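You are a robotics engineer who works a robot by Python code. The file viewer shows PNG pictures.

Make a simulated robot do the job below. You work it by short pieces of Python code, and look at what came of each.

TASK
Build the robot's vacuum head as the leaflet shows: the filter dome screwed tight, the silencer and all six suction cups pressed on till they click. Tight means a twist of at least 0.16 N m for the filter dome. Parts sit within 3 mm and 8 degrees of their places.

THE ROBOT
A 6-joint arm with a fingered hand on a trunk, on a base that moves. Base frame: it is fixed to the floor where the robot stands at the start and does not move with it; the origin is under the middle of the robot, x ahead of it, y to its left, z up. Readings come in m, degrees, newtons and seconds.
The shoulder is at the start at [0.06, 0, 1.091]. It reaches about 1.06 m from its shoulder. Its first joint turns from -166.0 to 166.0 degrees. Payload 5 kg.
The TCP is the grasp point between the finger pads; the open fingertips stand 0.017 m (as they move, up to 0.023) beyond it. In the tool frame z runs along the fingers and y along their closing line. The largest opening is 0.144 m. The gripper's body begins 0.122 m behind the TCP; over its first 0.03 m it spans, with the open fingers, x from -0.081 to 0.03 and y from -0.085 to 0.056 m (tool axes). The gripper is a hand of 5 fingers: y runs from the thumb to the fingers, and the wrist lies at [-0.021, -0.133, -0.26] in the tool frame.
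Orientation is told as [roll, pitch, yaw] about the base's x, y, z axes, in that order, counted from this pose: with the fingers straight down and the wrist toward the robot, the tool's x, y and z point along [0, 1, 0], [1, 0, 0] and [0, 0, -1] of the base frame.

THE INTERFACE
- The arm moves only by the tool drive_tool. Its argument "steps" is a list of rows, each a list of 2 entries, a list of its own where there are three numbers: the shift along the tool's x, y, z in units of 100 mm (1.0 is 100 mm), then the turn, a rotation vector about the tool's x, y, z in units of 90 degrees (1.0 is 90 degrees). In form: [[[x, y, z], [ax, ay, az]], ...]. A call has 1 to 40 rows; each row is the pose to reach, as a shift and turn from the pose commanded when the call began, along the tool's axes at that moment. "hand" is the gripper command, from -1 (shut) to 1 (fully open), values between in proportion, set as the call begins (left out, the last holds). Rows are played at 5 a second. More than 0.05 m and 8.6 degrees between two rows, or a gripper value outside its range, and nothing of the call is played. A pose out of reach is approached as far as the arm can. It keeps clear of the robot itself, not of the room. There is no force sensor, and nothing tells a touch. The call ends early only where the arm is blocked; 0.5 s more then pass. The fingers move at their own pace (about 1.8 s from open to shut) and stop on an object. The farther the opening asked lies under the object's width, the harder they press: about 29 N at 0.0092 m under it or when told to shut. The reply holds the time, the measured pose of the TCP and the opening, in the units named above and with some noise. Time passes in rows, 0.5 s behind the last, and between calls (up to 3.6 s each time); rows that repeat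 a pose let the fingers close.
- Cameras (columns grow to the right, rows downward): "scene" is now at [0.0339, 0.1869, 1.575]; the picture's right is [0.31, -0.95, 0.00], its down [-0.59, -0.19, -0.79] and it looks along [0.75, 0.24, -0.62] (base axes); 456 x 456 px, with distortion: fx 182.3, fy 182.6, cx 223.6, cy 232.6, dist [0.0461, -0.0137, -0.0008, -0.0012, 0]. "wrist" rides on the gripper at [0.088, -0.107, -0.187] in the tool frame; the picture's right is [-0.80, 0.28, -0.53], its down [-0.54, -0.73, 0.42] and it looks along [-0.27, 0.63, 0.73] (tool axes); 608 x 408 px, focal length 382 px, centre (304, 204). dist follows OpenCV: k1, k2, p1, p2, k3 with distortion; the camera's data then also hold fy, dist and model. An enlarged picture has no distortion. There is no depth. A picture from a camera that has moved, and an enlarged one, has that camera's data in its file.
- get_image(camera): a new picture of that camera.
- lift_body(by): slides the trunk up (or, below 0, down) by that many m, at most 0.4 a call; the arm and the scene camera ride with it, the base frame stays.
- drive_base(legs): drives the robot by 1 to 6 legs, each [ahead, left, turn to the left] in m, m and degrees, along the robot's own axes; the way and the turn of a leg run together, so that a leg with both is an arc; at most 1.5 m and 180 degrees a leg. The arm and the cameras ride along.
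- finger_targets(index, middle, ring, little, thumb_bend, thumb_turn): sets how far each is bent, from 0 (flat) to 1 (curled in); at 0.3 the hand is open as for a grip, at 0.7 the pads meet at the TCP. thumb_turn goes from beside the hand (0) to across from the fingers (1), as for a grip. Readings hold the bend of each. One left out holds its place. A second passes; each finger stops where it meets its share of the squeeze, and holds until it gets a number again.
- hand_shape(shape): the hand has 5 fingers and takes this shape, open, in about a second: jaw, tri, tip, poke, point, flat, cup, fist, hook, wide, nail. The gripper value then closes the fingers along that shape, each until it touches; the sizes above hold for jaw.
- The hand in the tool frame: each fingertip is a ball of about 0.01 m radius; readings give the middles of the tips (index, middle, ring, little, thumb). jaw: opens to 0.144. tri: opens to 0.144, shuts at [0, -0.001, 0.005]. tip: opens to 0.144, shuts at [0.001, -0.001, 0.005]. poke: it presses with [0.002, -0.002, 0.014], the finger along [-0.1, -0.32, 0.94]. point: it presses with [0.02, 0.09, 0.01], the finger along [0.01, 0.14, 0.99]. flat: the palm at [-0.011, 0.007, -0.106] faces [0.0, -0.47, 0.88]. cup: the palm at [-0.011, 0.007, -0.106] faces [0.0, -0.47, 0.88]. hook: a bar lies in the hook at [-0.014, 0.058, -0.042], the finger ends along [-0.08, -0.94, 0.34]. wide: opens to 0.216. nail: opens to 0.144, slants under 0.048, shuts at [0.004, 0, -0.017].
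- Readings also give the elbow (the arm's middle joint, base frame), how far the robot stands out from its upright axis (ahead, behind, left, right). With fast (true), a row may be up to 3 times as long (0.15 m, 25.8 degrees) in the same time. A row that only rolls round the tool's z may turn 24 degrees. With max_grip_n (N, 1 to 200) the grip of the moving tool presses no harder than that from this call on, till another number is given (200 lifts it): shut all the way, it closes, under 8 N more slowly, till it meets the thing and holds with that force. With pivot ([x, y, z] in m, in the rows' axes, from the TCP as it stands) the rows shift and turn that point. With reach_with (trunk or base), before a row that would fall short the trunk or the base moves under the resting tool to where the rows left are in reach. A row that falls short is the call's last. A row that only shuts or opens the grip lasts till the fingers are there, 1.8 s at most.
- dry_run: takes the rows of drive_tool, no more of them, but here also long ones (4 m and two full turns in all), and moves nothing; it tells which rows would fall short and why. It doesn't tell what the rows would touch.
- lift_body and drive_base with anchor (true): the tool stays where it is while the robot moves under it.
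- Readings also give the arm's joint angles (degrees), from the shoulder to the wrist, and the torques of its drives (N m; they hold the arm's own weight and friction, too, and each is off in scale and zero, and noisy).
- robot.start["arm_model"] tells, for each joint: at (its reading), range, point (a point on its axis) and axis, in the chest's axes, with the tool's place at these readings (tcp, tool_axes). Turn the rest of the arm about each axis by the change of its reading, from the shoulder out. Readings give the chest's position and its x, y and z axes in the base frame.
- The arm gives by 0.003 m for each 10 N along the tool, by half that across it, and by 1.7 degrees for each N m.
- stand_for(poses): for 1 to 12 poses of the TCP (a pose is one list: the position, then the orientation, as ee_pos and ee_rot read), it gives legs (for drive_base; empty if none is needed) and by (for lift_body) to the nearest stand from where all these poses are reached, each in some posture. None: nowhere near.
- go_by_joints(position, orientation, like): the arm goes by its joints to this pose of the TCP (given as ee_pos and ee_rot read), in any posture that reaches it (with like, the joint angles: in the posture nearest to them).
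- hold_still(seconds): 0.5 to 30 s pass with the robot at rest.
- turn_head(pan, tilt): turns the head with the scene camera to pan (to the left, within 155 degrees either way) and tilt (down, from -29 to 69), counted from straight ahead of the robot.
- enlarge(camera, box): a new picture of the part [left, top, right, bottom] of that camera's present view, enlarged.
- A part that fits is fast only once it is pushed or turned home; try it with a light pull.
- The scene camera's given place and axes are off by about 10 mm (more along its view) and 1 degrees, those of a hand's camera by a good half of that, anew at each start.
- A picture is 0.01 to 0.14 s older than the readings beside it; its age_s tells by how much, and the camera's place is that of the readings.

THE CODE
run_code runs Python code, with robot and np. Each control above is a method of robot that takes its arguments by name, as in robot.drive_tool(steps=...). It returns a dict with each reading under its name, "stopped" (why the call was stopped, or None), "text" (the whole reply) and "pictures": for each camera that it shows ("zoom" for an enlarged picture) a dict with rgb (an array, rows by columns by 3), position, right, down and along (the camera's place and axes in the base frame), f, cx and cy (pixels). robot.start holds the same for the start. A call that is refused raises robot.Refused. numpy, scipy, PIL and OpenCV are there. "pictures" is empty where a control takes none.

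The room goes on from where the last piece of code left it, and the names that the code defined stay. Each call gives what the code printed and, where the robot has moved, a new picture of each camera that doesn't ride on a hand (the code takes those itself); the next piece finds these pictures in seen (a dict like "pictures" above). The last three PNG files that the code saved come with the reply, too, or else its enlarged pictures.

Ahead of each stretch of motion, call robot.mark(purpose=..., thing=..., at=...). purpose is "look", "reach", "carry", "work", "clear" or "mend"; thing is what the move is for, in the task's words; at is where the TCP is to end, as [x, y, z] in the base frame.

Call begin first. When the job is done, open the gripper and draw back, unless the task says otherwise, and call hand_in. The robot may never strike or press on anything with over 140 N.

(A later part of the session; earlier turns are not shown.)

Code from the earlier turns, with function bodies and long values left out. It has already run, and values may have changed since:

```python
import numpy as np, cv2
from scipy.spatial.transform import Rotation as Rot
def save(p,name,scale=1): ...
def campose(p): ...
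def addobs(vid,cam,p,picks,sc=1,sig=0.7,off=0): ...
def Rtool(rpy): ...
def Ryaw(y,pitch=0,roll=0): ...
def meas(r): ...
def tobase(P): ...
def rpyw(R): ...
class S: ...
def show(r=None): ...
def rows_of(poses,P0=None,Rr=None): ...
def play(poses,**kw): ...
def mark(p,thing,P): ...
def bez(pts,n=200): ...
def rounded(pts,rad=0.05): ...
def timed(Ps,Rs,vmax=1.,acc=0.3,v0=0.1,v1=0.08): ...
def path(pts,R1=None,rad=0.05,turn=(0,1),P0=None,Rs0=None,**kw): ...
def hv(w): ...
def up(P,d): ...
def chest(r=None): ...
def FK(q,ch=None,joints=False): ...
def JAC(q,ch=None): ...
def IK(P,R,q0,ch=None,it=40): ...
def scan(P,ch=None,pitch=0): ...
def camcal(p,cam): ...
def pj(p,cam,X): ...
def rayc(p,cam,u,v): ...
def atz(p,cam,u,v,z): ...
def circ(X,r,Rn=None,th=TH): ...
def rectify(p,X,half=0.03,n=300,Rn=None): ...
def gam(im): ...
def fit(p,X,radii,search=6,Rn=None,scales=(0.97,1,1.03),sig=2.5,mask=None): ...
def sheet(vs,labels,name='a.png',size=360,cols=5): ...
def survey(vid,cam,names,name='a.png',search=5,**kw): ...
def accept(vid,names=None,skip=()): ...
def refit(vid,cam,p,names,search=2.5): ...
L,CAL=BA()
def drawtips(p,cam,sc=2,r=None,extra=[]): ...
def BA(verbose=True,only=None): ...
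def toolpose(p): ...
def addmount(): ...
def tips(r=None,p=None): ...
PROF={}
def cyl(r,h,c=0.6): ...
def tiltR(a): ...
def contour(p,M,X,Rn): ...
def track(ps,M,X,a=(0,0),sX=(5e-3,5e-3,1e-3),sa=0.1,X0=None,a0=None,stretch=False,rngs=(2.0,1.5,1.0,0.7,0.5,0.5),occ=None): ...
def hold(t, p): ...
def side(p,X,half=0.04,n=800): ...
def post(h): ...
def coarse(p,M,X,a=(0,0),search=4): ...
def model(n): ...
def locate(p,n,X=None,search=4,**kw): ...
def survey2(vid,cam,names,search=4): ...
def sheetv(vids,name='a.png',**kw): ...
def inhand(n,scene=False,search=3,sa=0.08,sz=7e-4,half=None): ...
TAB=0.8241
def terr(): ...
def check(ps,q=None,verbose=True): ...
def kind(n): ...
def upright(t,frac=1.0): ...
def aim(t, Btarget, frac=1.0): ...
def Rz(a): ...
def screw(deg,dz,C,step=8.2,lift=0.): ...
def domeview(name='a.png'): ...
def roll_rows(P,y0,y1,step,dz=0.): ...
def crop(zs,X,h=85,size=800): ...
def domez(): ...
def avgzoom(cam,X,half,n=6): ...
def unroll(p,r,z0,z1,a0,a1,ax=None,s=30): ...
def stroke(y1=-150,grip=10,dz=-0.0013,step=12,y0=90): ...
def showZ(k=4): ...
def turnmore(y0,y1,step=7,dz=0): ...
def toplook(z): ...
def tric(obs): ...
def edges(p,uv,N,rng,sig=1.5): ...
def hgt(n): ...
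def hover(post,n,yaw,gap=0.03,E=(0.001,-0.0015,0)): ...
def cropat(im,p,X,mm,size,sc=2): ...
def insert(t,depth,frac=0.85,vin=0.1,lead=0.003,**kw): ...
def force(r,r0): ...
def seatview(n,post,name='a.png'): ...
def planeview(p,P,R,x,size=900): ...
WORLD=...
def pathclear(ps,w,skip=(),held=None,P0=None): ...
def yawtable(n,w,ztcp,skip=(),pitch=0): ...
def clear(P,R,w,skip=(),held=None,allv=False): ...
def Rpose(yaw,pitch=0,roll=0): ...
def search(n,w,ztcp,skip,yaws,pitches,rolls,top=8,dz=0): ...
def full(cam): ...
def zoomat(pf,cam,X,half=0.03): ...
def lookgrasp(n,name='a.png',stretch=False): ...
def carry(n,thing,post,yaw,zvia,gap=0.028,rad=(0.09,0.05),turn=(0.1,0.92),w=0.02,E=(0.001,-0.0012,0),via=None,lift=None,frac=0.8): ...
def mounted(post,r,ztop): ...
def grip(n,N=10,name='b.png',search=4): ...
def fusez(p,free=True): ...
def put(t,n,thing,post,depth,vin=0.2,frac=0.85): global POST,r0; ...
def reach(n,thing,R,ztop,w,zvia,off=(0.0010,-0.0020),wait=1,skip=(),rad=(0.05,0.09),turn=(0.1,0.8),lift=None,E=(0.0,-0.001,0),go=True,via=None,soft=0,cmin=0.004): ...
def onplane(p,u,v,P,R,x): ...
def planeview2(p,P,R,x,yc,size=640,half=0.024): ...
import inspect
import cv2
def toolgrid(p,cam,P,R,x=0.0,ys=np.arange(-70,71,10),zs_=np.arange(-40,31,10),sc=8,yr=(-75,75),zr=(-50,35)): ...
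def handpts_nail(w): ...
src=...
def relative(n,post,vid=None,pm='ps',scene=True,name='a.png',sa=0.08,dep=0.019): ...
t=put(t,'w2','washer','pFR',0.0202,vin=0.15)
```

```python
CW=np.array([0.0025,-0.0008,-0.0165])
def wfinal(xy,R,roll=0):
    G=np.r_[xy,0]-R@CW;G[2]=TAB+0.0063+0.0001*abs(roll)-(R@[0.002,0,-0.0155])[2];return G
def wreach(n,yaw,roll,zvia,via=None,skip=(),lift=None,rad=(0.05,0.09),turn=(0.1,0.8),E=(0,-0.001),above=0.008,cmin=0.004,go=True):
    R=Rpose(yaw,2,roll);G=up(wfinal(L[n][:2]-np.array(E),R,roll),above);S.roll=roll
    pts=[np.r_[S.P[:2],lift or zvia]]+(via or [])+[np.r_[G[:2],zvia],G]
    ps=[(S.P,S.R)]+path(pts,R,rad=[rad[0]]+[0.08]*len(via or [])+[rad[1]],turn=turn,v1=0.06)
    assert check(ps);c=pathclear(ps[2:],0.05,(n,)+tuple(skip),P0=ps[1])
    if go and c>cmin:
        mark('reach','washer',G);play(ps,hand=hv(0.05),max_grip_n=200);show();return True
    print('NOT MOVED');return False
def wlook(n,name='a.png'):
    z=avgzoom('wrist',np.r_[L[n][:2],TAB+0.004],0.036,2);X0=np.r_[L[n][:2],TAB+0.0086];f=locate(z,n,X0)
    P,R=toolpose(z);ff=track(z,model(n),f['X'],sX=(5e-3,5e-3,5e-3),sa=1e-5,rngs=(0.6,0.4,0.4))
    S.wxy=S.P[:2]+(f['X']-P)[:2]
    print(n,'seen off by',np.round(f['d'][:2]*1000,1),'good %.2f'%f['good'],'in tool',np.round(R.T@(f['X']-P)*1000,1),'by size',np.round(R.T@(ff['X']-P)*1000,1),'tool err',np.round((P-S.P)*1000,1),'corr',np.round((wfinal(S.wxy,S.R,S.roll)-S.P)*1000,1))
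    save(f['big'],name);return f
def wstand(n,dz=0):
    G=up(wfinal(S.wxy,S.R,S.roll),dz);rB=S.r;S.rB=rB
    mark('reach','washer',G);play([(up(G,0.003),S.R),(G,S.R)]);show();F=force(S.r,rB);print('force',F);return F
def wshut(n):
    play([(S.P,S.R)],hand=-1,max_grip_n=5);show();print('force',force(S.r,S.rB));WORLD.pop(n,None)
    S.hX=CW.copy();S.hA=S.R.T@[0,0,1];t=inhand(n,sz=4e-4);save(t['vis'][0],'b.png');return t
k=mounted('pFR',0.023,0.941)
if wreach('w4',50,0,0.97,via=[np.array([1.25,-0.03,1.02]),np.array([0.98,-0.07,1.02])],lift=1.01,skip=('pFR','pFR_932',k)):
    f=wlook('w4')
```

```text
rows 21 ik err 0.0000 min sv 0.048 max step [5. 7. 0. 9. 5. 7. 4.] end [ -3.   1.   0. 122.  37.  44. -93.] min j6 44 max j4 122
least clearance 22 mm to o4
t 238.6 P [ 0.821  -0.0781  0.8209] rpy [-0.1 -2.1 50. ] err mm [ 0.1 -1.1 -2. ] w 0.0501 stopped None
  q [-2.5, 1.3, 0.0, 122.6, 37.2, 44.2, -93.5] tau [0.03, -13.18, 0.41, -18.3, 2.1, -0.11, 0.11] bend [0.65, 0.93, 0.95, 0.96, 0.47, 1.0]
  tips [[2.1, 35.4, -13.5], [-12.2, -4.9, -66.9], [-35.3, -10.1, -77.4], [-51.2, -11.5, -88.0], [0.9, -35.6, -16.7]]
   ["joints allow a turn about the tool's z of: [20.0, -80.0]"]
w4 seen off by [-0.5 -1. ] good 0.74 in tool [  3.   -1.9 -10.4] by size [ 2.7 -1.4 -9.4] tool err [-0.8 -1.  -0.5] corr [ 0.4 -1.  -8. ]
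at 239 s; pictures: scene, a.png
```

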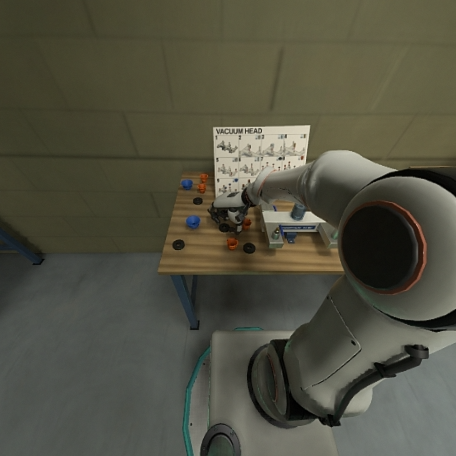

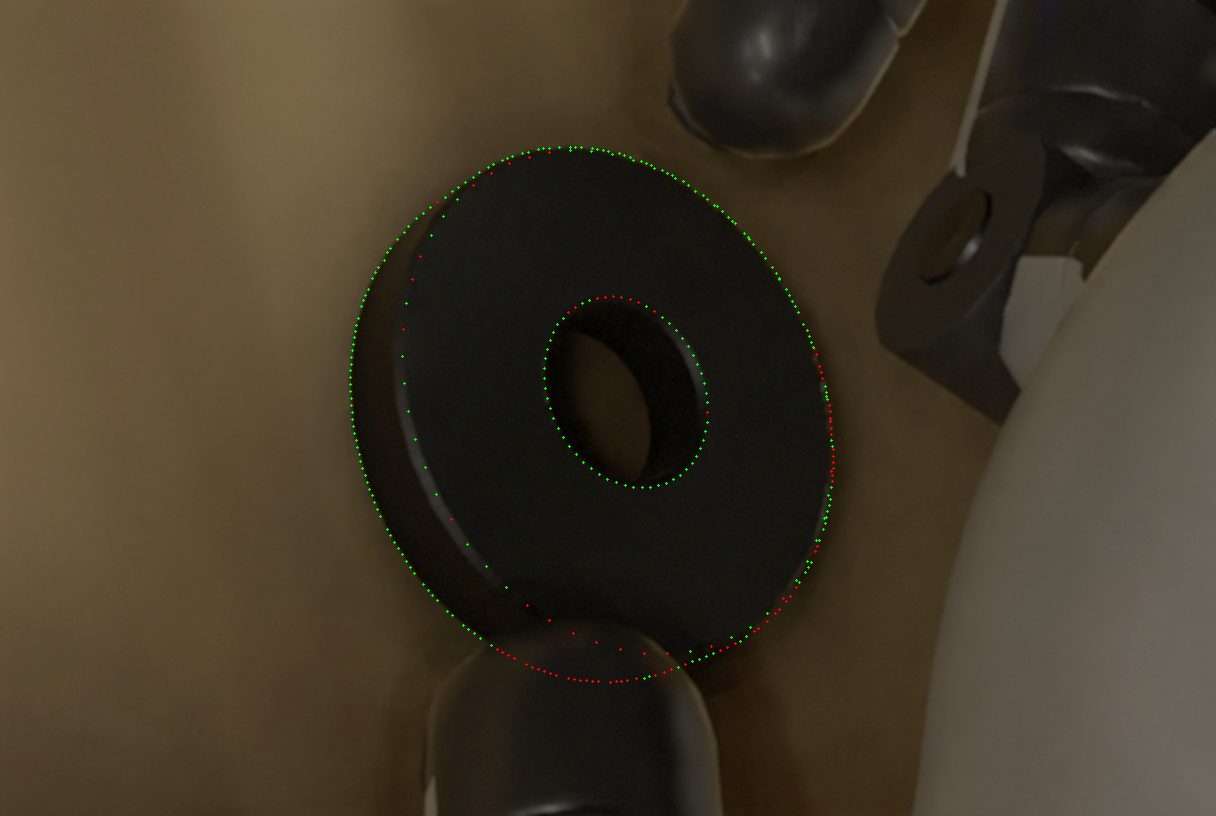

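```python
F=wstand('w4')
if F[2]<-2: t=wshut('w4')
```

```text
t 239.3 P [ 0.8229 -0.0803  0.8161] rpy [-0.2 -2.1 50. ] err mm [ 1.6 -2.3  1.2] w 0.0499 stopped None
  q [-2.4, 1.6, 0.0, 123.1, 38.2, 43.6, -94.4] tau [-0.26, -11.78, 0.56, -16.11, 1.14, -0.41, 0.07] bend [0.65, 0.93, 0.95, 0.96, 0.47, 1.0]
  tips [[2.1, 35.4, -13.5], [-12.2, -4.9, -66.9], [-35.3, -10.1, -77.4], [-51.2, -11.5, -88.0], [0.7, -34.1, -16.6]]
   ["joints allow a turn about the tool's z of: [20.0, -80.0]"]
force [ 1.2842 -0.8507 -4.0323]
t 240.0 P [ 0.8232 -0.0785  0.8148] rpy [ 0.  -2.  49.9] err mm [ 1.9 -0.5 -0.1] w 0.0404 stopped None
  q [-2.4, 1.7, 0.0, 123.2, 38.2, 43.5, -94.5] tau [-0.53, -11.65, 0.5, -17.85, 2.01, -0.09, 0.0] bend [0.7, 0.93, 0.95, 0.96, 0.48, 1.0]
  tips [[2.0, 30.9, -16.6], [-12.2, -4.9, -66.9], [-35.3, -10.1, -77.4], [-51.2, -11.5, -88.0], [2.0, -31.8, -17.0]]
   ["joints allow a turn about the tool's z of: [20.0, -80.0]"]
force [-1.2587  0.7377 -2.7834]
part top [ 0.8221 -0.0822  0.833 ] bottom [ 0.8221 -0.0822  0.8244] tilt [-0.   0.2] good 0.72 | tool err [ 1.1 -0.5  1.5]
in hand [  3.   -1.5 -16.6] tilt deg [-0.2  1.9]
at 240 s; pictures: scene, b.png
```

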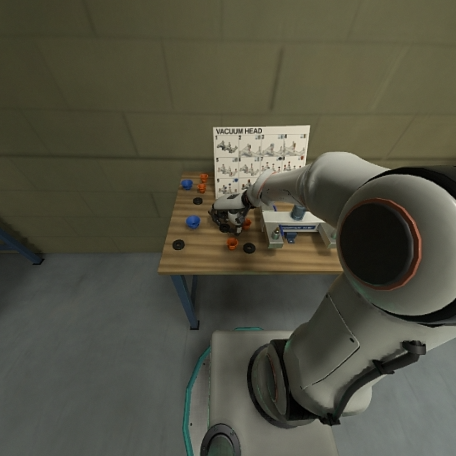

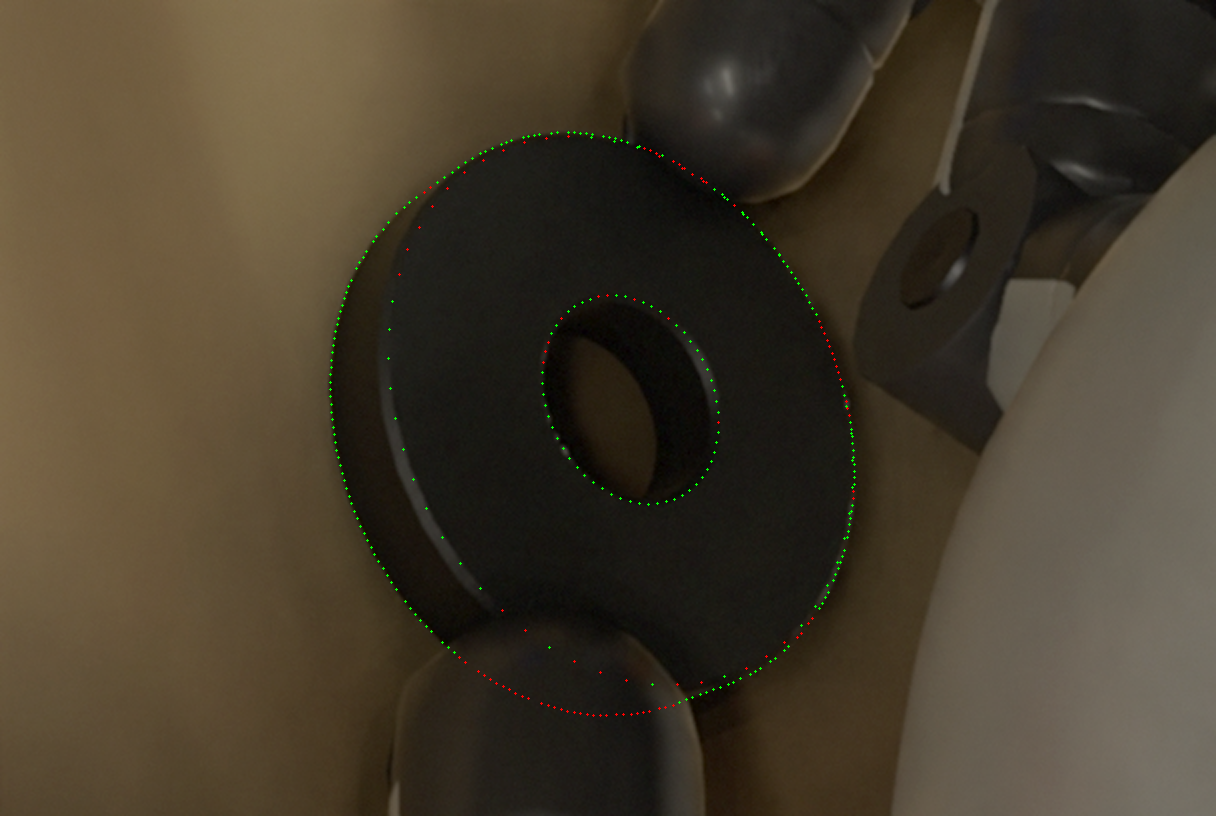

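```python
def wcarry(n,post,yaw,zvia,gap=0.042,rad=(0.07,0.05),turn=(0.1,0.92),E=(0.0,-0.0015,0),via=None,lift=None):
    R=Ryaw(yaw);ax=R@S.hA;R=Rot.align_vectors([[0,0,1.]],[ax])[0].as_matrix()@R
    H=L[post]+[0,0,gap]-R@(S.hX-S.hA*hgt(n))-np.array(E);zv=max(zvia,H[2]+0.012)
    P1=up(S.P,0.007)
    ps=[(P1,S.R)]+path([np.r_[S.P[:2],lift or zv]]+(via or [])+[np.r_[H[:2],zv],H],R,rad=[rad[0]]+[0.08]*len(via or [])+[rad[1]],turn=turn,P0=P1,v0=0.1);assert check(ps)
    c=pathclear(ps,0.041,(n,),held=(0.023,hgt(n)))
    if c>0.004: mark('carry','washer',H);play(ps);show();return True
    print('NOT MOVED');return False
if wcarry('w4','pNR',15,1.02,via=[np.array([1.05,-0.13,1.025])],lift=0.99):
    t=relative('w4','pNR',scene=False)
```

```text
rows 21 ik err 0.0000 min sv 0.059 max step [6. 4. 0. 5. 6. 5. 7.] end [  64.   15.    0.   82.   12.   92. -113.] min j6 44 max j4 123
least clearance 22 mm to o4
t 244.7 P [ 1.3923 -0.194   0.9865] rpy [-0.1 -1.9 14.9] err mm [ 1.1 -2.8 -0.4] w 0.038 stopped None
  q [63.9, 14.9, 0.0, 81.9, 11.4, 92.7, -113.2] tau [0.7, -17.51, 0.44, -18.89, 3.06, 0.36, 0.1] bend [0.7, 1.0, 1.0, 1.0, 0.48, 1.0]
  tips [[2.9, 29.1, -15.6], [-11.9, -4.4, -81.3], [-35.5, -8.4, -91.0], [-51.8, -9.4, -98.3], [1.4, -29.7, -17.6]]
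   ["joints allow a turn about the tool's z of: [190.0, -40.0]"]
part top [ 1.3891 -0.1959  1.0044] bottom [ 1.3889 -0.1956  0.9958] tilt [1.9 1. ] good 0.28 | tool err [ 2.  -1.2  1.1]
in hand [  5.   -1.7 -16.4] tilt deg [-0.4 -0.3]
wrist rel [-1.2  0.  42.9] post seen off by [ 1.3 -0. ] good 0.11 => rel [-1.2  0.  42.9]
at 245 s; pictures: scene, a.png
```

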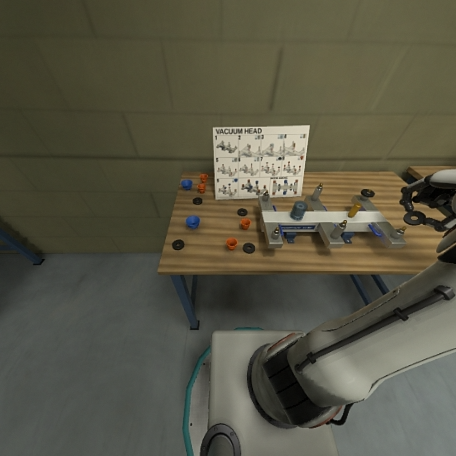

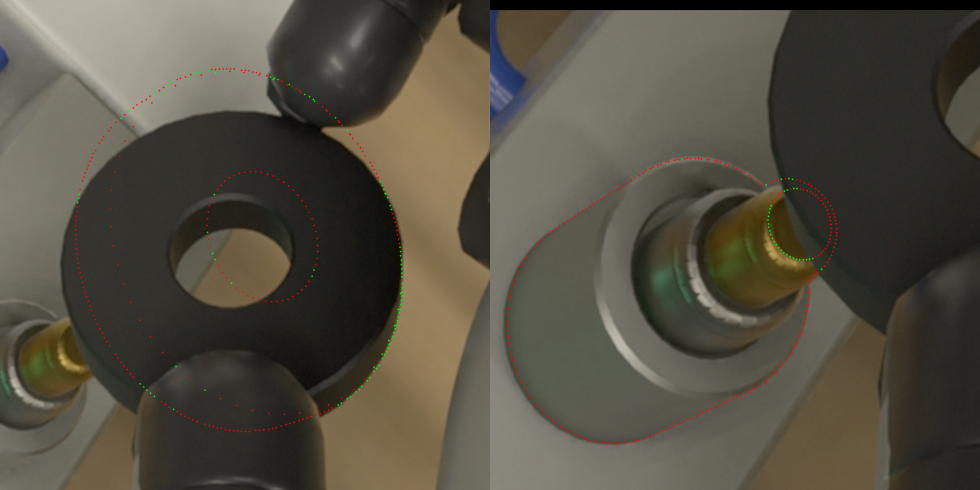

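```python
wf=full('wrist');P,R=toolpose(wf);Xc=P+R@[0.003,-0.001,-0.012]
z=avgzoom('wrist',Xc,0.036,2);zs=avgzoom('scene',Xc,0.05,4)
best=None
for ang in (20,30,40,50):
    ax=R@(Rot.from_euler('y',-ang,degrees=True).apply([0,0,-1]))
    a=Rot.align_vectors([ax],[[0,0,1.]])[0].as_rotvec()[:2]
    X=Xc+ax*0.004
    X1=coarse(z,model('w4'),X,a,6)
    t_=track([z],model('w4'),X1,a,sX=(5e-3,5e-3,5e-3),sa=0.3,rngs=(3,2,1.5,1.0,0.7,0.5,0.4))
    print(ang,np.round(R.T@(t_['X']-P)*1000,1),np.round(R.T@t_['Rn'][:,2],3),t_['good'])
    if best is None or t_['good']>best['good']: best=t_
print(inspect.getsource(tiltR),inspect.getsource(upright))
save(np.hstack([best['vis'][0],cv2.resize(gam(zs['rgb']),(816,816))[:,:780]]),'a.png')
```

```text
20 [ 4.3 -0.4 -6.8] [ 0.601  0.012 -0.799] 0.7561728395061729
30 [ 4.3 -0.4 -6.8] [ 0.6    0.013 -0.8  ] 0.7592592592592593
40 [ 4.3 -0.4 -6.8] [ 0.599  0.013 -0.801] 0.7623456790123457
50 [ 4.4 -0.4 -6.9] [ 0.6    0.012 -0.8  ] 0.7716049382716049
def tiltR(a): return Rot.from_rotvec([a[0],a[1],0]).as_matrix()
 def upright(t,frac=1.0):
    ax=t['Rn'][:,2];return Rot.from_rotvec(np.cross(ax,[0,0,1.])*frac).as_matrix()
at 245 s; pictures: a.png
```

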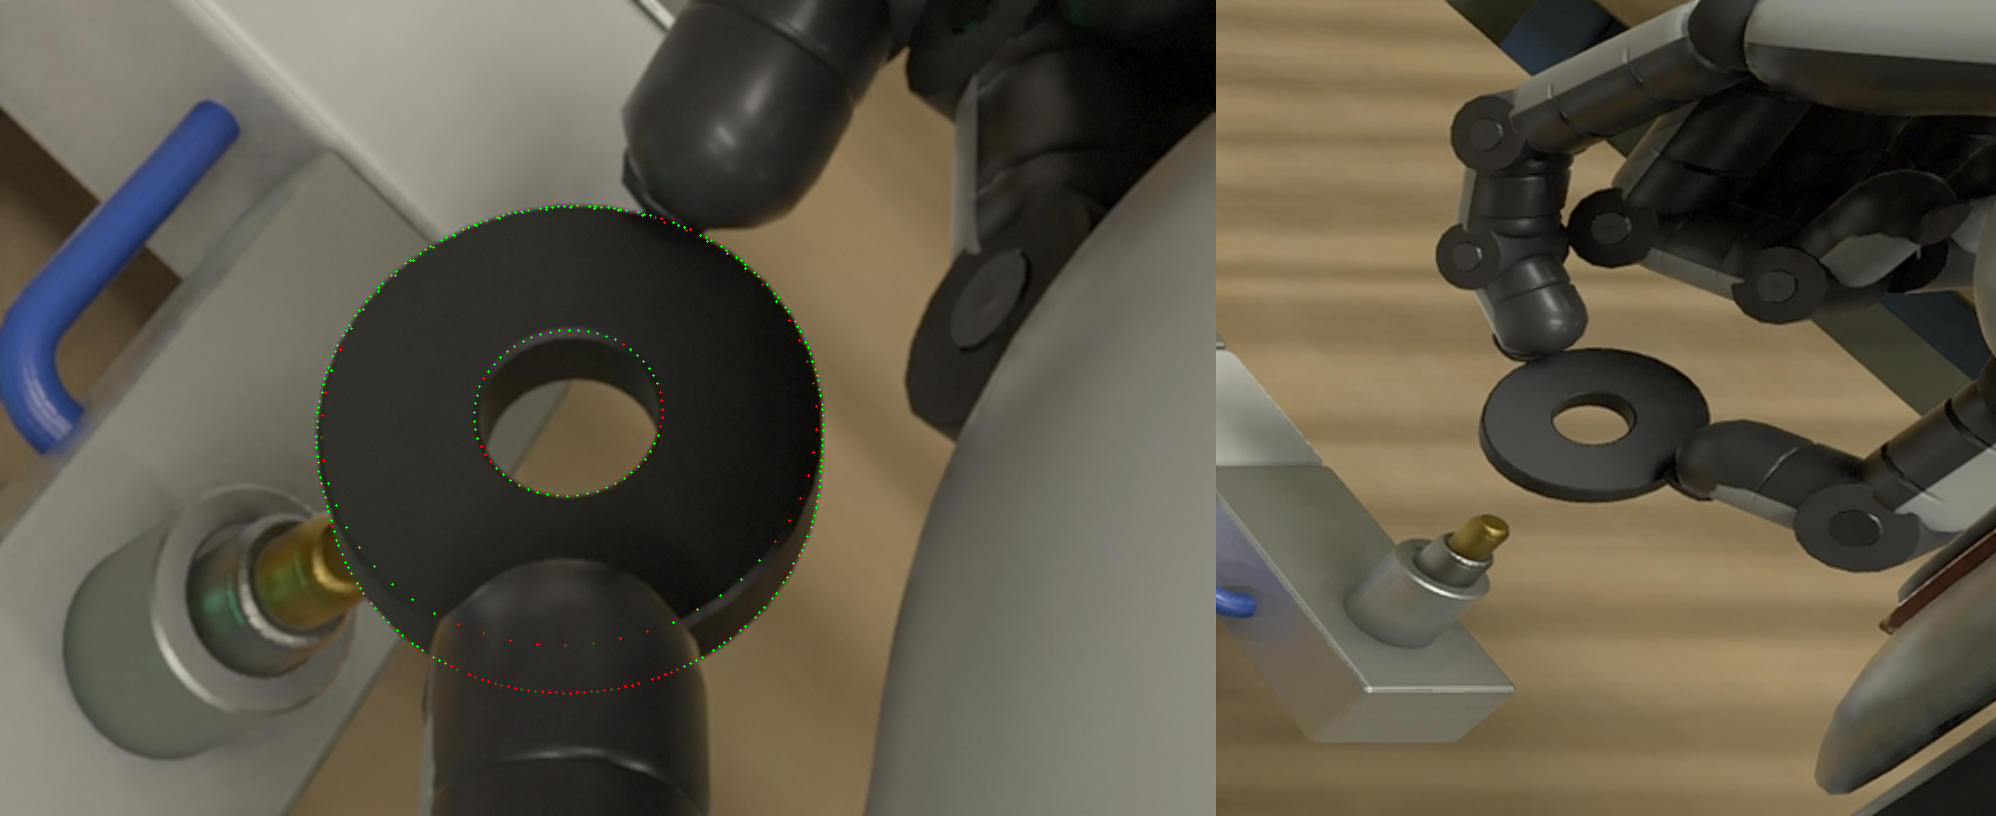

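```python
hold(best,z);POST=t['post'].copy();print(POST,L['pNR'])
t=best;t['B']=t['X']-t['Rn'][:,2]*0.0086;t['P']=toolpose(z)[0]
for fr in (1,0.8,0.6):
    G,Rn=aim(t,POST+[0,0,0.036],fr)
    ps=path([G],Rn,vmax=0.6);check(ps);print(fr,np.round(rpyw(Rn),1),G,clear(G-[0,0,0.057],Rn,0.05,('pNR','pNR_932'),allv=True))
    check(ps+path([G-[0,0,0.057]],P0=G,Rs0=Rn))
print([ (j['range']) for j in robot.start['arm_model']['joints']] if 'joints' in robot.start['arm_model'] else robot.start['arm_model'])
print(robot.dry_run(steps=rows_of([aim(t,POST+[0,0,0.036],1),aim(t,POST-[0,0,0.021],1)]))['text'])
```

```text
in hand [ 4.4 -0.4 -6.9] tilt deg [34.4  0.7]
[ 1.3902 -0.1956  0.9529] [ 1.3888 -0.1956  0.9529]
rows 9 ik err 0.0000 min sv 0.046 max step [0. 4. 0. 4. 3. 7. 1.] end [  66.   42.    0.   50.   -8.  139. -115.] min j6 93 max j4 82
1 [34.1 -0.9 14.2] [ 1.3874 -0.194   0.9883] {'armR': 26, 'beam': 37, 'sil': 85, 'pFR_941': 105}
rows 13 ik err 0.0000 min sv 0.046 max step [0. 4. 0. 4. 3. 7. 1.] end [  66.   42.    0.   58.   -2.  129. -113.] min j6 93 max j4 82
rows 8 ik err 0.0000 min sv 0.056 max step [0. 3. 0. 4. 2. 6. 0.] end [  66.   36.    0.   57.   -3.  129. -113.] min j6 93 max j4 82
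0.8 [27.2 -1.1 14.3] [ 1.3874 -0.194   0.9882] {'armR': 27, 'beam': 38, 'sil': 82, 'pFR_941': 108}
rows 12 ik err 0.0000 min sv 0.056 max step [0. 3. 0. 4. 2. 6. 0.] end [  66.   36.    0.   64.    2.  120. -113.] min j6 93 max j4 82
rows 6 ik err 0.0000 min sv 0.063 max step [0. 3. 0. 4. 2. 6. 0.] end [  65.   30.    0.   63.    1.  119. -112.] min j6 93 max j4 82
0.6 [20.3 -1.3 14.4] [ 1.3873 -0.1941  0.9881] {'armR': 27, 'beam': 39, 'sil': 79, 'pFR_941': 110}
rows 10 ik err 0.0000 min sv 0.063 max step [0. 3. 0. 4. 2. 6. 0.] end [  65.   30.    0.   71.    5.  111. -113.] min j6 93 max j4 82
{'at': [2.08, -17.19, 0.0, 113.34, -12.79, 54.69, -17.33], 'range': [[-164.0, 164.0], [-84.0, 118.0], [0.0, 0.0], [2.0, 147.0], [-164.0, 164.0], [-164.0, 164.0], [-172.0, 172.0]], 'point': [[0.0596, -0.0004, -0.1714], [0.0596, -0.0004, 0.0003], [0.0282, 0.0006, 0.1016], [-0.0077, 0.0018, 0.3497], [0.127, -0.0031, 0.3746], [0.4042, -0.0131, 0.3449], [0.4463, -0.0131, 0.289]], 'axis': [[0.0004, 0.0004, -1.0], [0.0363, 0.9993, 0.0004], [0.0, 0.0, 0.0], [0.0363, 0.9993, 0.0004], [0.9936, -0.0361, -0.1067], [0.5072, 0.8267, -0.2436], [0.6022, 0.0003, -0.7984]], 'slides': [False, False, False, False, False, False, False], 'tcp': [0.5376, 0.0083, 0.0847], 'tool_axes': [[0.0001, 1.0, 0.0004], [1.0, -0.0001, 0.0004], [0.0004, 0.0004, -1.0]]}
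every row is in reach
fingertips at the last pose, as now bent (base frame): [[1.364, 0.302, 0.946], [1.424, 0.3, 0.991], [1.447, 0.311, 0.986], [1.462, 0.32, 0.982], [1.398, 0.253, 0.946]]
at 245 s; pictures: scene
```

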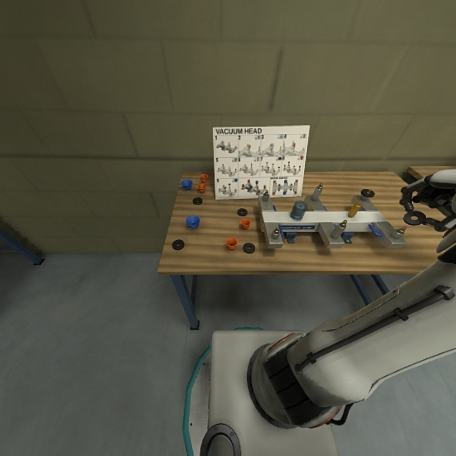

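```python
G,Rn=aim(t,POST+[0,0,0.009],1.06)
ps=path([G],Rn,vmax=0.6,acc=0.2);check(ps);print(np.round(rpyw(Rn),1))
mark('mend','washer',G);play(ps);show()
wf=full('wrist');P,R=toolpose(wf);Xc=P+R@S.hX
z=avgzoom('wrist',Xc,0.036,2);zs=avgzoom('scene',Xc,0.05,4)
a=Rot.align_vectors([R@S.hA],[[0,0,1.]])[0].as_rotvec()[:2]
t=track([z],model('w4'),coarse(z,model('w4'),Xc,a,4),a,sX=(5e-3,5e-3,5e-3),sa=0.3,rngs=(2,1.5,1.0,0.7,0.5,0.4));hold(t,z);print(t['X'],np.degrees(t['a']),t['good'])
save(np.hstack([t['vis'][0],cv2.resize(gam(zs['rgb']),(816,816))[:,:780]]),'a.png')
```

```text
rows 10 ik err 0.0000 min sv 0.049 max step [0. 4. 0. 4. 2. 6. 1.] end [  66.   43.    0.   52.   -6.  137. -114.] min j6 93 max j4 82
[36.1 -0.8 14.1]
t 247.9 P [ 1.3884 -0.196   0.9603] rpy [36.1 -1.  14. ] err mm [ 1. -2. -1.] w 0.0373 stopped None
  q [66.2, 42.7, 0.0, 52.3, -6.2, 137.3, -114.6] tau [-0.15, -23.97, 0.2, -17.15, 3.51, 1.56, 0.06] bend [0.7, 1.0, 1.0, 1.0, 0.48, 1.0]
  tips [[2.9, 29.1, -15.6], [-11.9, -4.4, -81.3], [-35.7, -6.8, -91.1], [-51.8, -9.4, -98.3], [3.3, -29.6, -18.5]]
   ["joints allow a turn about the tool's z of: [140.0, -10.0]"]
in hand [ 4.7  0.  -6.3] tilt deg [36.9  1. ]
[ 1.3886 -0.1951  0.9692] [ 1.0625 -3.8646] 0.7737003058103975
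at 248 s; pictures: scene, a.png
```

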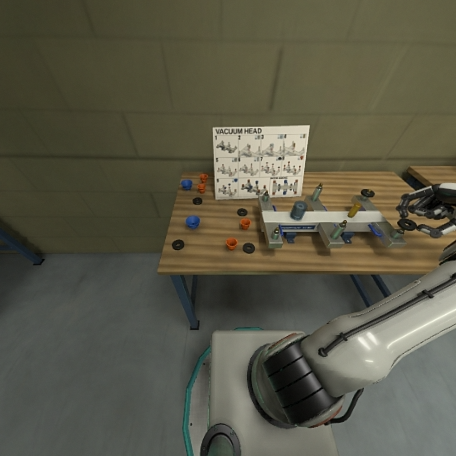

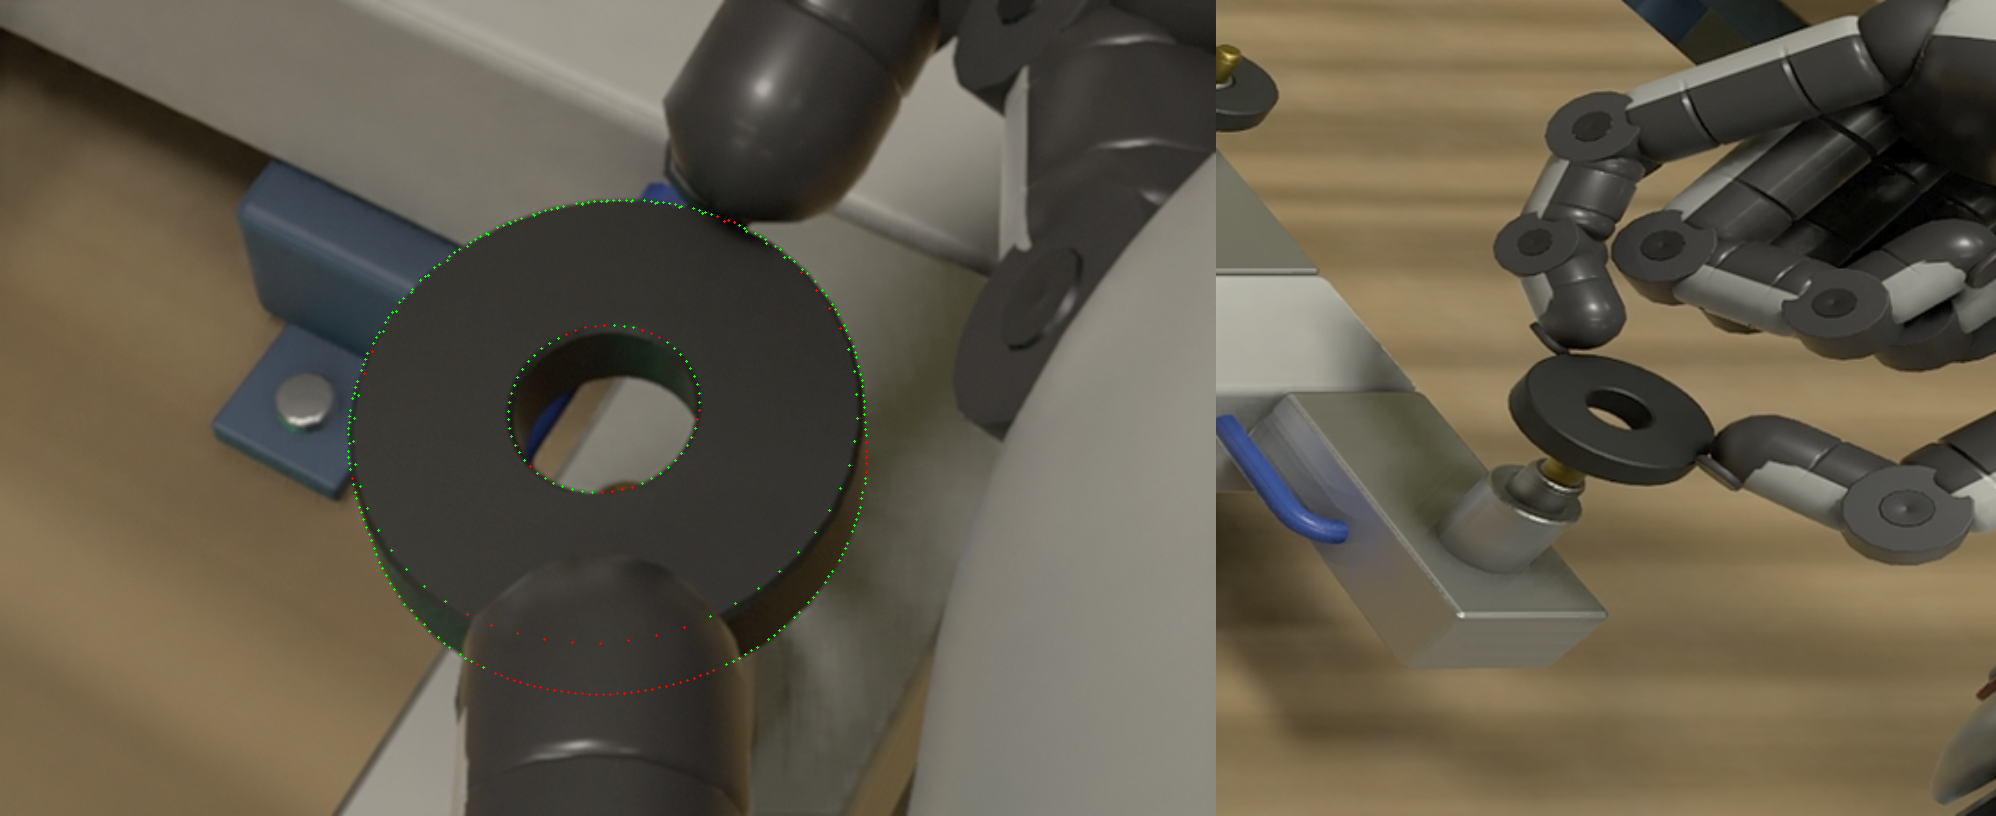

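```python
t['B']=t['X']-t['Rn'][:,2]*0.0086;t['P']=toolpose(z)[0]
# scene: washer and post in the same picture
ts=track(zs,model('w4'),coarse(zs,model('w4'),t['X'],t['a'],4),t['a'],sX=(3e-3,3e-3,1e-5),sa=1e-5,rngs=(1,0.7,0.5))
fs=locate(zs,'ps',L['pNR'],search=3,occ=lambda p,X,uv:(X[:,2]<L['pNR'][2]-0.007)&(X[:,2]>L['pNR'][2]-0.04))
rs=ts['X']-t['Rn'][:,2]*0.0086-fs['X'];d=L['pNR']-camcal(zs,'scene')[1];gs=d[:2]/d[2]
# wrist: far edge of the tip
o=camcal(z,'wrist')[1];Xe=atz(z,'wrist',618/2-.5,483/2-.5,L['pNR'][2]-0.0005);u=(Xe-o)[:2];u/=np.linalg.norm(u);Xp=np.r_[Xe[:2]-u*0.0043,L['pNR'][2]]
rw=t['B']-Xp;d=Xp-o;gw=d[:2]/d[2]
A=np.vstack([np.c_[np.eye(2),-gw]/0.4,np.c_[np.eye(2),-gs]/0.7,[[0,0,1/2.]]]);b=np.r_[rw[:2]*1000/0.4,rs[:2]*1000/0.7,0]
x=np.linalg.lstsq(A,b,rcond=None)[0];print('rw',np.round(rw*1000,1),gw,'rs',np.round(rs*1000,1),gs,'x',np.round(x,1),'res',np.round(A@x-b,1))
save(np.hstack([cropat(ts['vis'][0],zs,t['X'],35,800),cropat(fs['big'],zs,L['pNR']-[0,0,0.02],35,800)]),'a.png')
```

```text
rw [-1.5  1.8  7.7] [ 0.2997 -0.4451] rs [-0.9  0.6  7.7] [-1.3636 -0.9416] x [-1.4  1.5  0.2] res [ 0.2 -0.8 -0.4  1.4  0.1]
at 248 s; pictures: a.png
```

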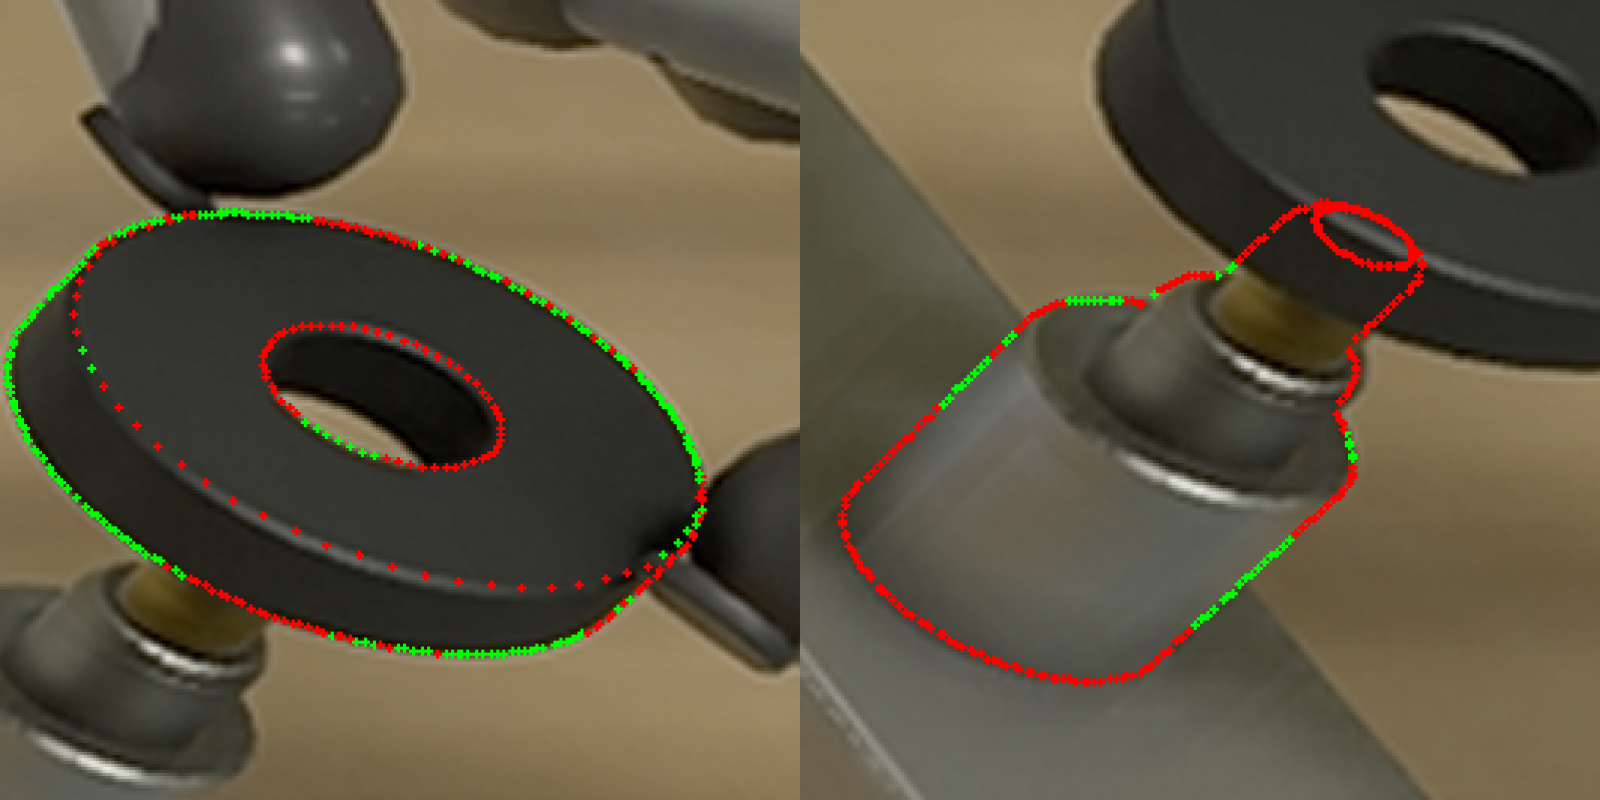

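```python
t['rel']=np.array([-1.55,1.4,7.9])/1000;t['post']=t['B']-t['rel'];POST=t['post'].copy();r0=S.r
G0,Rn=aim(t,POST+[0,0,0.002],1.0);G1=G0-[0,0,0.0222]
ps=[(G0,Rn)]+path([G1],P0=G0,Rs0=Rn,vmax=0.12,v0=0.12,v1=0.06);check(ps)
mark('carry','washer',G1);play(ps);show();print(force(S.r,r0))
wf=full('wrist');P,R=toolpose(wf);Xc=P+R@S.hX
z=avgzoom('wrist',Xc,0.036,2);zs=avgzoom('scene',Xc,0.05,4)
a=Rot.align_vectors([R@S.hA],[[0,0,1.]])[0].as_rotvec()[:2]
t=track([z],model('w4'),coarse(z,model('w4'),Xc,a,4),a,sX=(5e-3,5e-3,5e-3),sa=0.3,rngs=(2,1.5,1.0,0.7,0.5,0.4));hold(t,z);print(t['X'],np.degrees(t['a']),t['good'])
save(np.hstack([t['vis'][0],cropat(gam(zs['rgb']),zs,Xc,50,816,1)[:,18:798]]),'a.png')
```

```text
rows 6 ik err 0.0000 min sv 0.043 max step [0. 4. 0. 4. 3. 6. 1.] end [  66.   47.    0.   51.   -7.  139. -115.] min j6 137 max j4 52
t 249.4 P [ 1.3899 -0.1968  0.9344] rpy [40.1 -0.5 14. ] err mm [ 0.8 -1.4  1.2] w 0.0373 stopped None
  q [66.4, 46.4, 0.0, 51.6, -7.0, 139.0, -115.3] tau [-0.04, -24.1, 0.38, -16.63, 3.18, 1.63, 0.0] bend [0.7, 1.0, 1.0, 1.0, 0.48, 1.0]
  tips [[2.9, 29.1, -15.6], [-11.9, -4.4, -81.3], [-35.7, -6.8, -91.1], [-51.8, -9.4, -98.3], [3.3, -29.6, -18.5]]
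   ["joints allow a turn about the tool's z of: [140.0, -10.0]"]
[-1.5408 -1.8724 -0.2914]
in hand [ 4.7  0.2 -6.2] tilt deg [38.   0.1]
[ 1.3905 -0.1966  0.9423] [ 0.8389 -1.2136] 0.7584097859327217
at 249 s; pictures: scene, a.png
```

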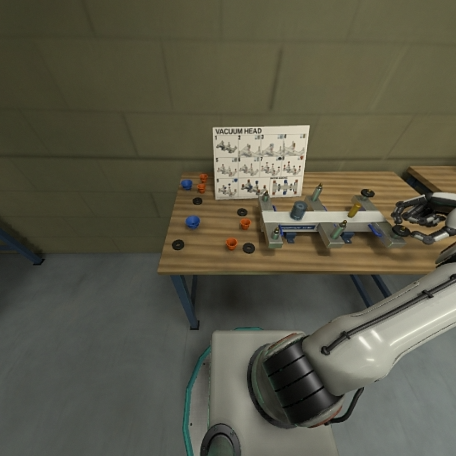

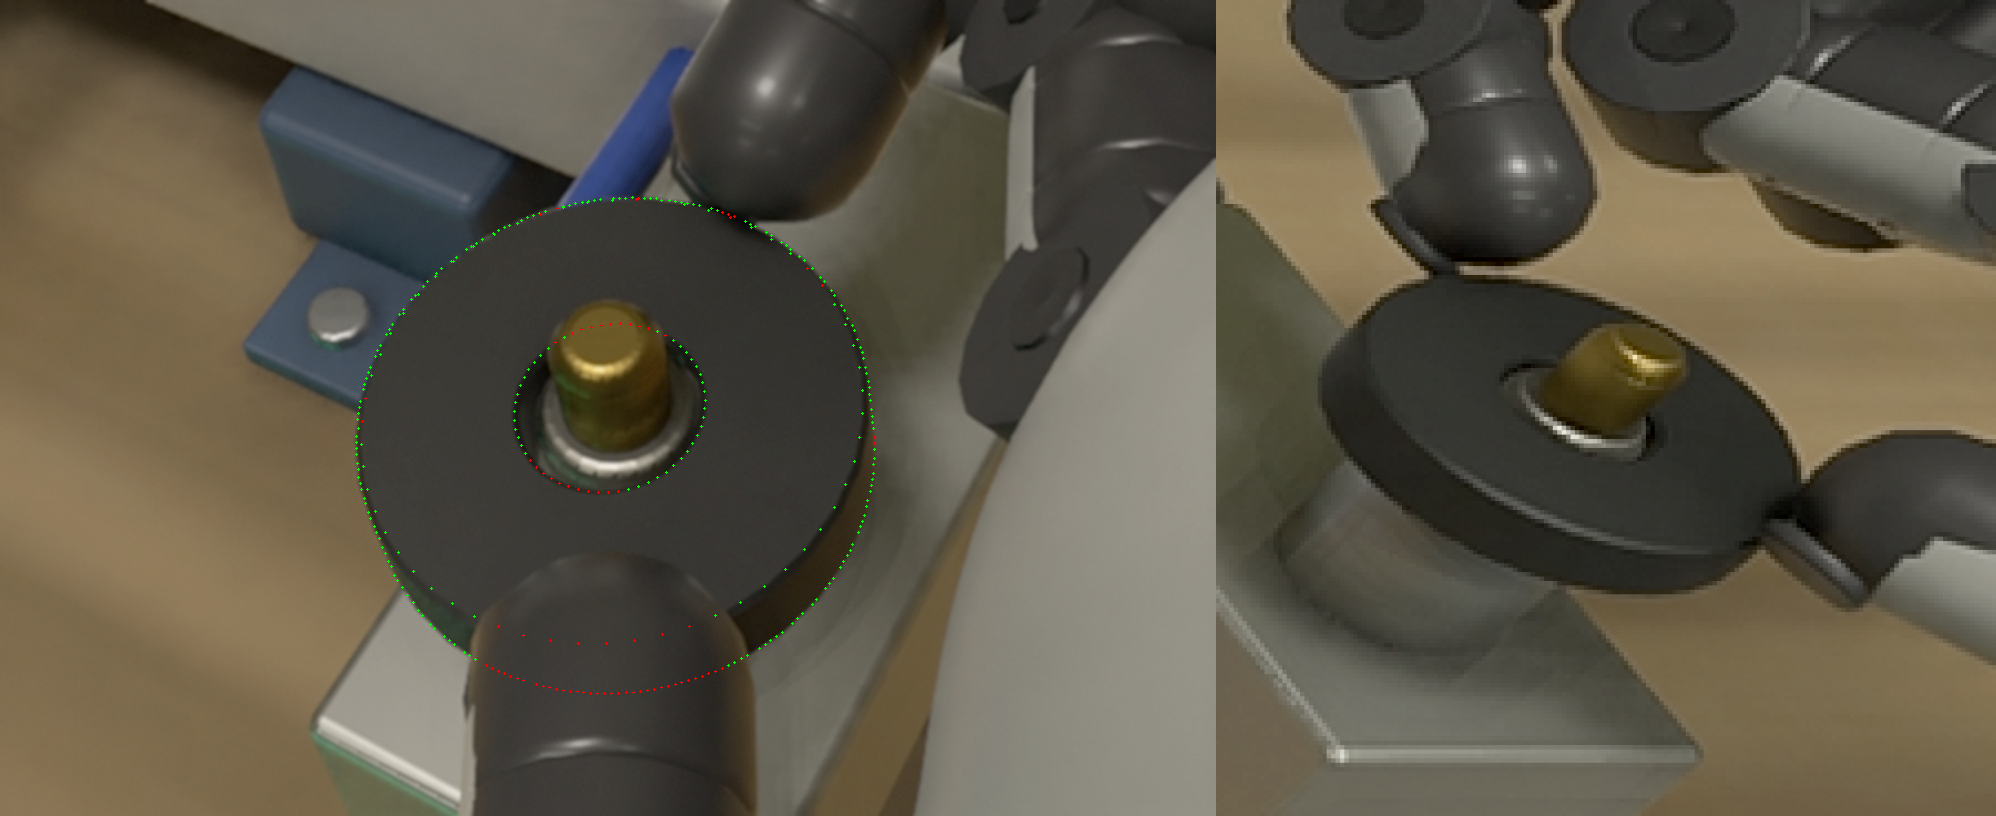

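```python
CW=np.array([0.0022,-0.0006,-0.0125])
def wfinal(xy,R,roll=0):
    G=np.r_[xy,0]-R@CW;G[2]=TAB+0.0106-(R@[0.002,0,-0.0155])[2];return G
k=mounted('pNR',0.023,0.941)
if wreach('w1',78,3,0.95,via=[np.array([1.25,-0.16,1.03]),np.array([0.95,-0.05,1.02])],lift=1.01,skip=('pNR','pNR_932',k),above=0.0,turn=(0.08,0.8)):
    f=wlook('w1')
```

```text
rows 25 ik err 0.0000 min sv 0.038 max step [6. 7. 0. 9. 4. 6. 3.] end [ -11.   38.    0.   72.   23.   68. -105.] min j6 68 max j4 88
least clearance 14 mm to b1
t 256.3 P [0.6969 0.0949 0.8167] rpy [-2.9 -1.9 78. ] err mm [ 0.4  0.  -2.6] w 0.0501 stopped None
  q [-11.0, 37.7, 0.0, 72.1, 22.8, 68.0, -105.4] tau [-0.14, -23.81, 0.77, -18.89, 2.74, 0.12, 0.09] bend [0.65, 0.93, 0.95, 0.96, 0.47, 1.0]
  tips [[2.5, 34.9, -14.4], [-12.4, -4.9, -67.2], [-35.5, -9.8, -78.1], [-51.8, -12.2, -88.2], [1.6, -36.4, -15.8]]
   ["joints allow a turn about the tool's z of: [40.0, -40.0]"]
w1 seen off by [-0.2 -0.2] good 0.85 in tool [  2.7  -1.1 -14.4] by size [  2.5  -0.9 -14.1] tool err [-0.5 -0.6 -0.9] corr [ 0.4 -0.6  0. ]
at 256 s; pictures: scene, a.png
```

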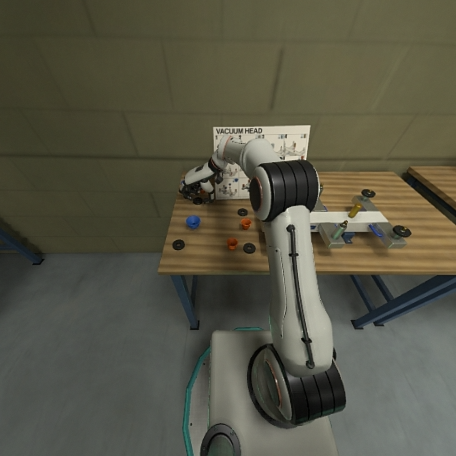

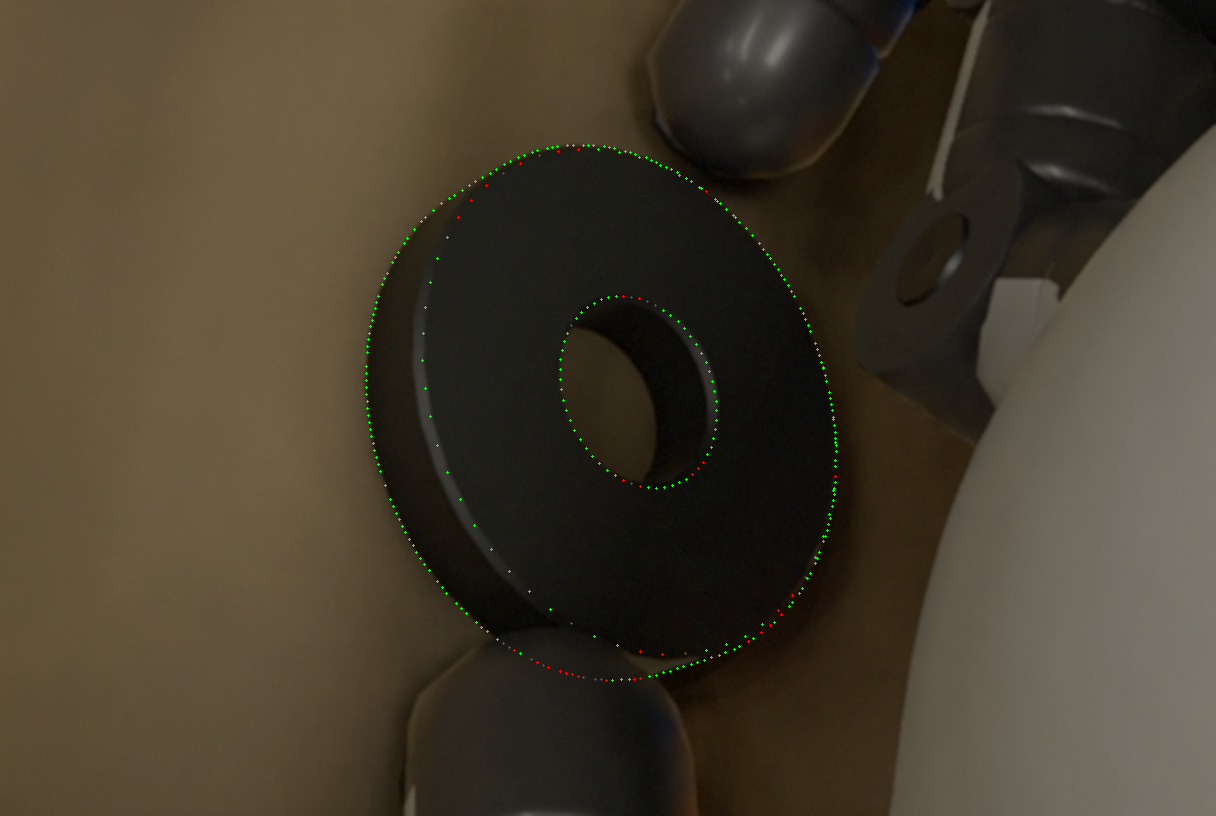

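```python
def wshut(n,dz=0,N=6):
    G=wfinal(S.wxy,S.R,S.roll);G[2]=S.P[2]+dz;rB=S.r
    if np.linalg.norm(G-S.P)<0.001: G=S.P
    mark('reach','washer',G);play([(G,S.R)]*(1 if G is S.P else 2),hand=-1,max_grip_n=N);show();print('force',force(S.r,rB));WORLD.pop(n,None)
    S.hX=CW.copy();S.hA=S.R.T@[0,0,1];t=inhand(n,sz=2e-3)
    X=np.r_[L[n][:2],TAB+0.005];zs=avgzoom('scene',X,0.045,4)
    save(np.hstack([t['vis'][0],cropat(gam(zs['rgb']),zs,X,50,816,1)[:,18:798]]),'b.png');return t
t=wshut('w1',0.0015)
```

```text
t 257.2 P [0.6975 0.0932 0.821 ] rpy [-2.9 -1.9 78. ] err mm [ 0.6 -1.   0.2] w 0.0371 stopped None
  q [-11.0, 37.3, 0.0, 72.2, 22.8, 68.2, -105.3] tau [-0.31, -22.53, 0.76, -18.62, 2.62, 0.09, 0.04] bend [0.7, 0.93, 0.95, 0.96, 0.48, 1.0]
  tips [[2.1, 29.2, -15.7], [-12.4, -4.9, -67.2], [-35.5, -9.8, -78.1], [-51.8, -12.2, -88.2], [2.9, -29.5, -16.3]]
   ["joints allow a turn about the tool's z of: [40.0, -40.0]"]
force [-0.3437  0.1165 -1.5267]
part top [0.6976 0.0905 0.833 ] bottom [0.6976 0.0904 0.8244] tilt [-0.4  0.3] good 0.74 | tool err [ 0.1 -1.4  1.3]
in hand [  1.6  -0.8 -11. ] tilt deg [-3.4  1.7]
at 257 s; pictures: scene, b.png
```

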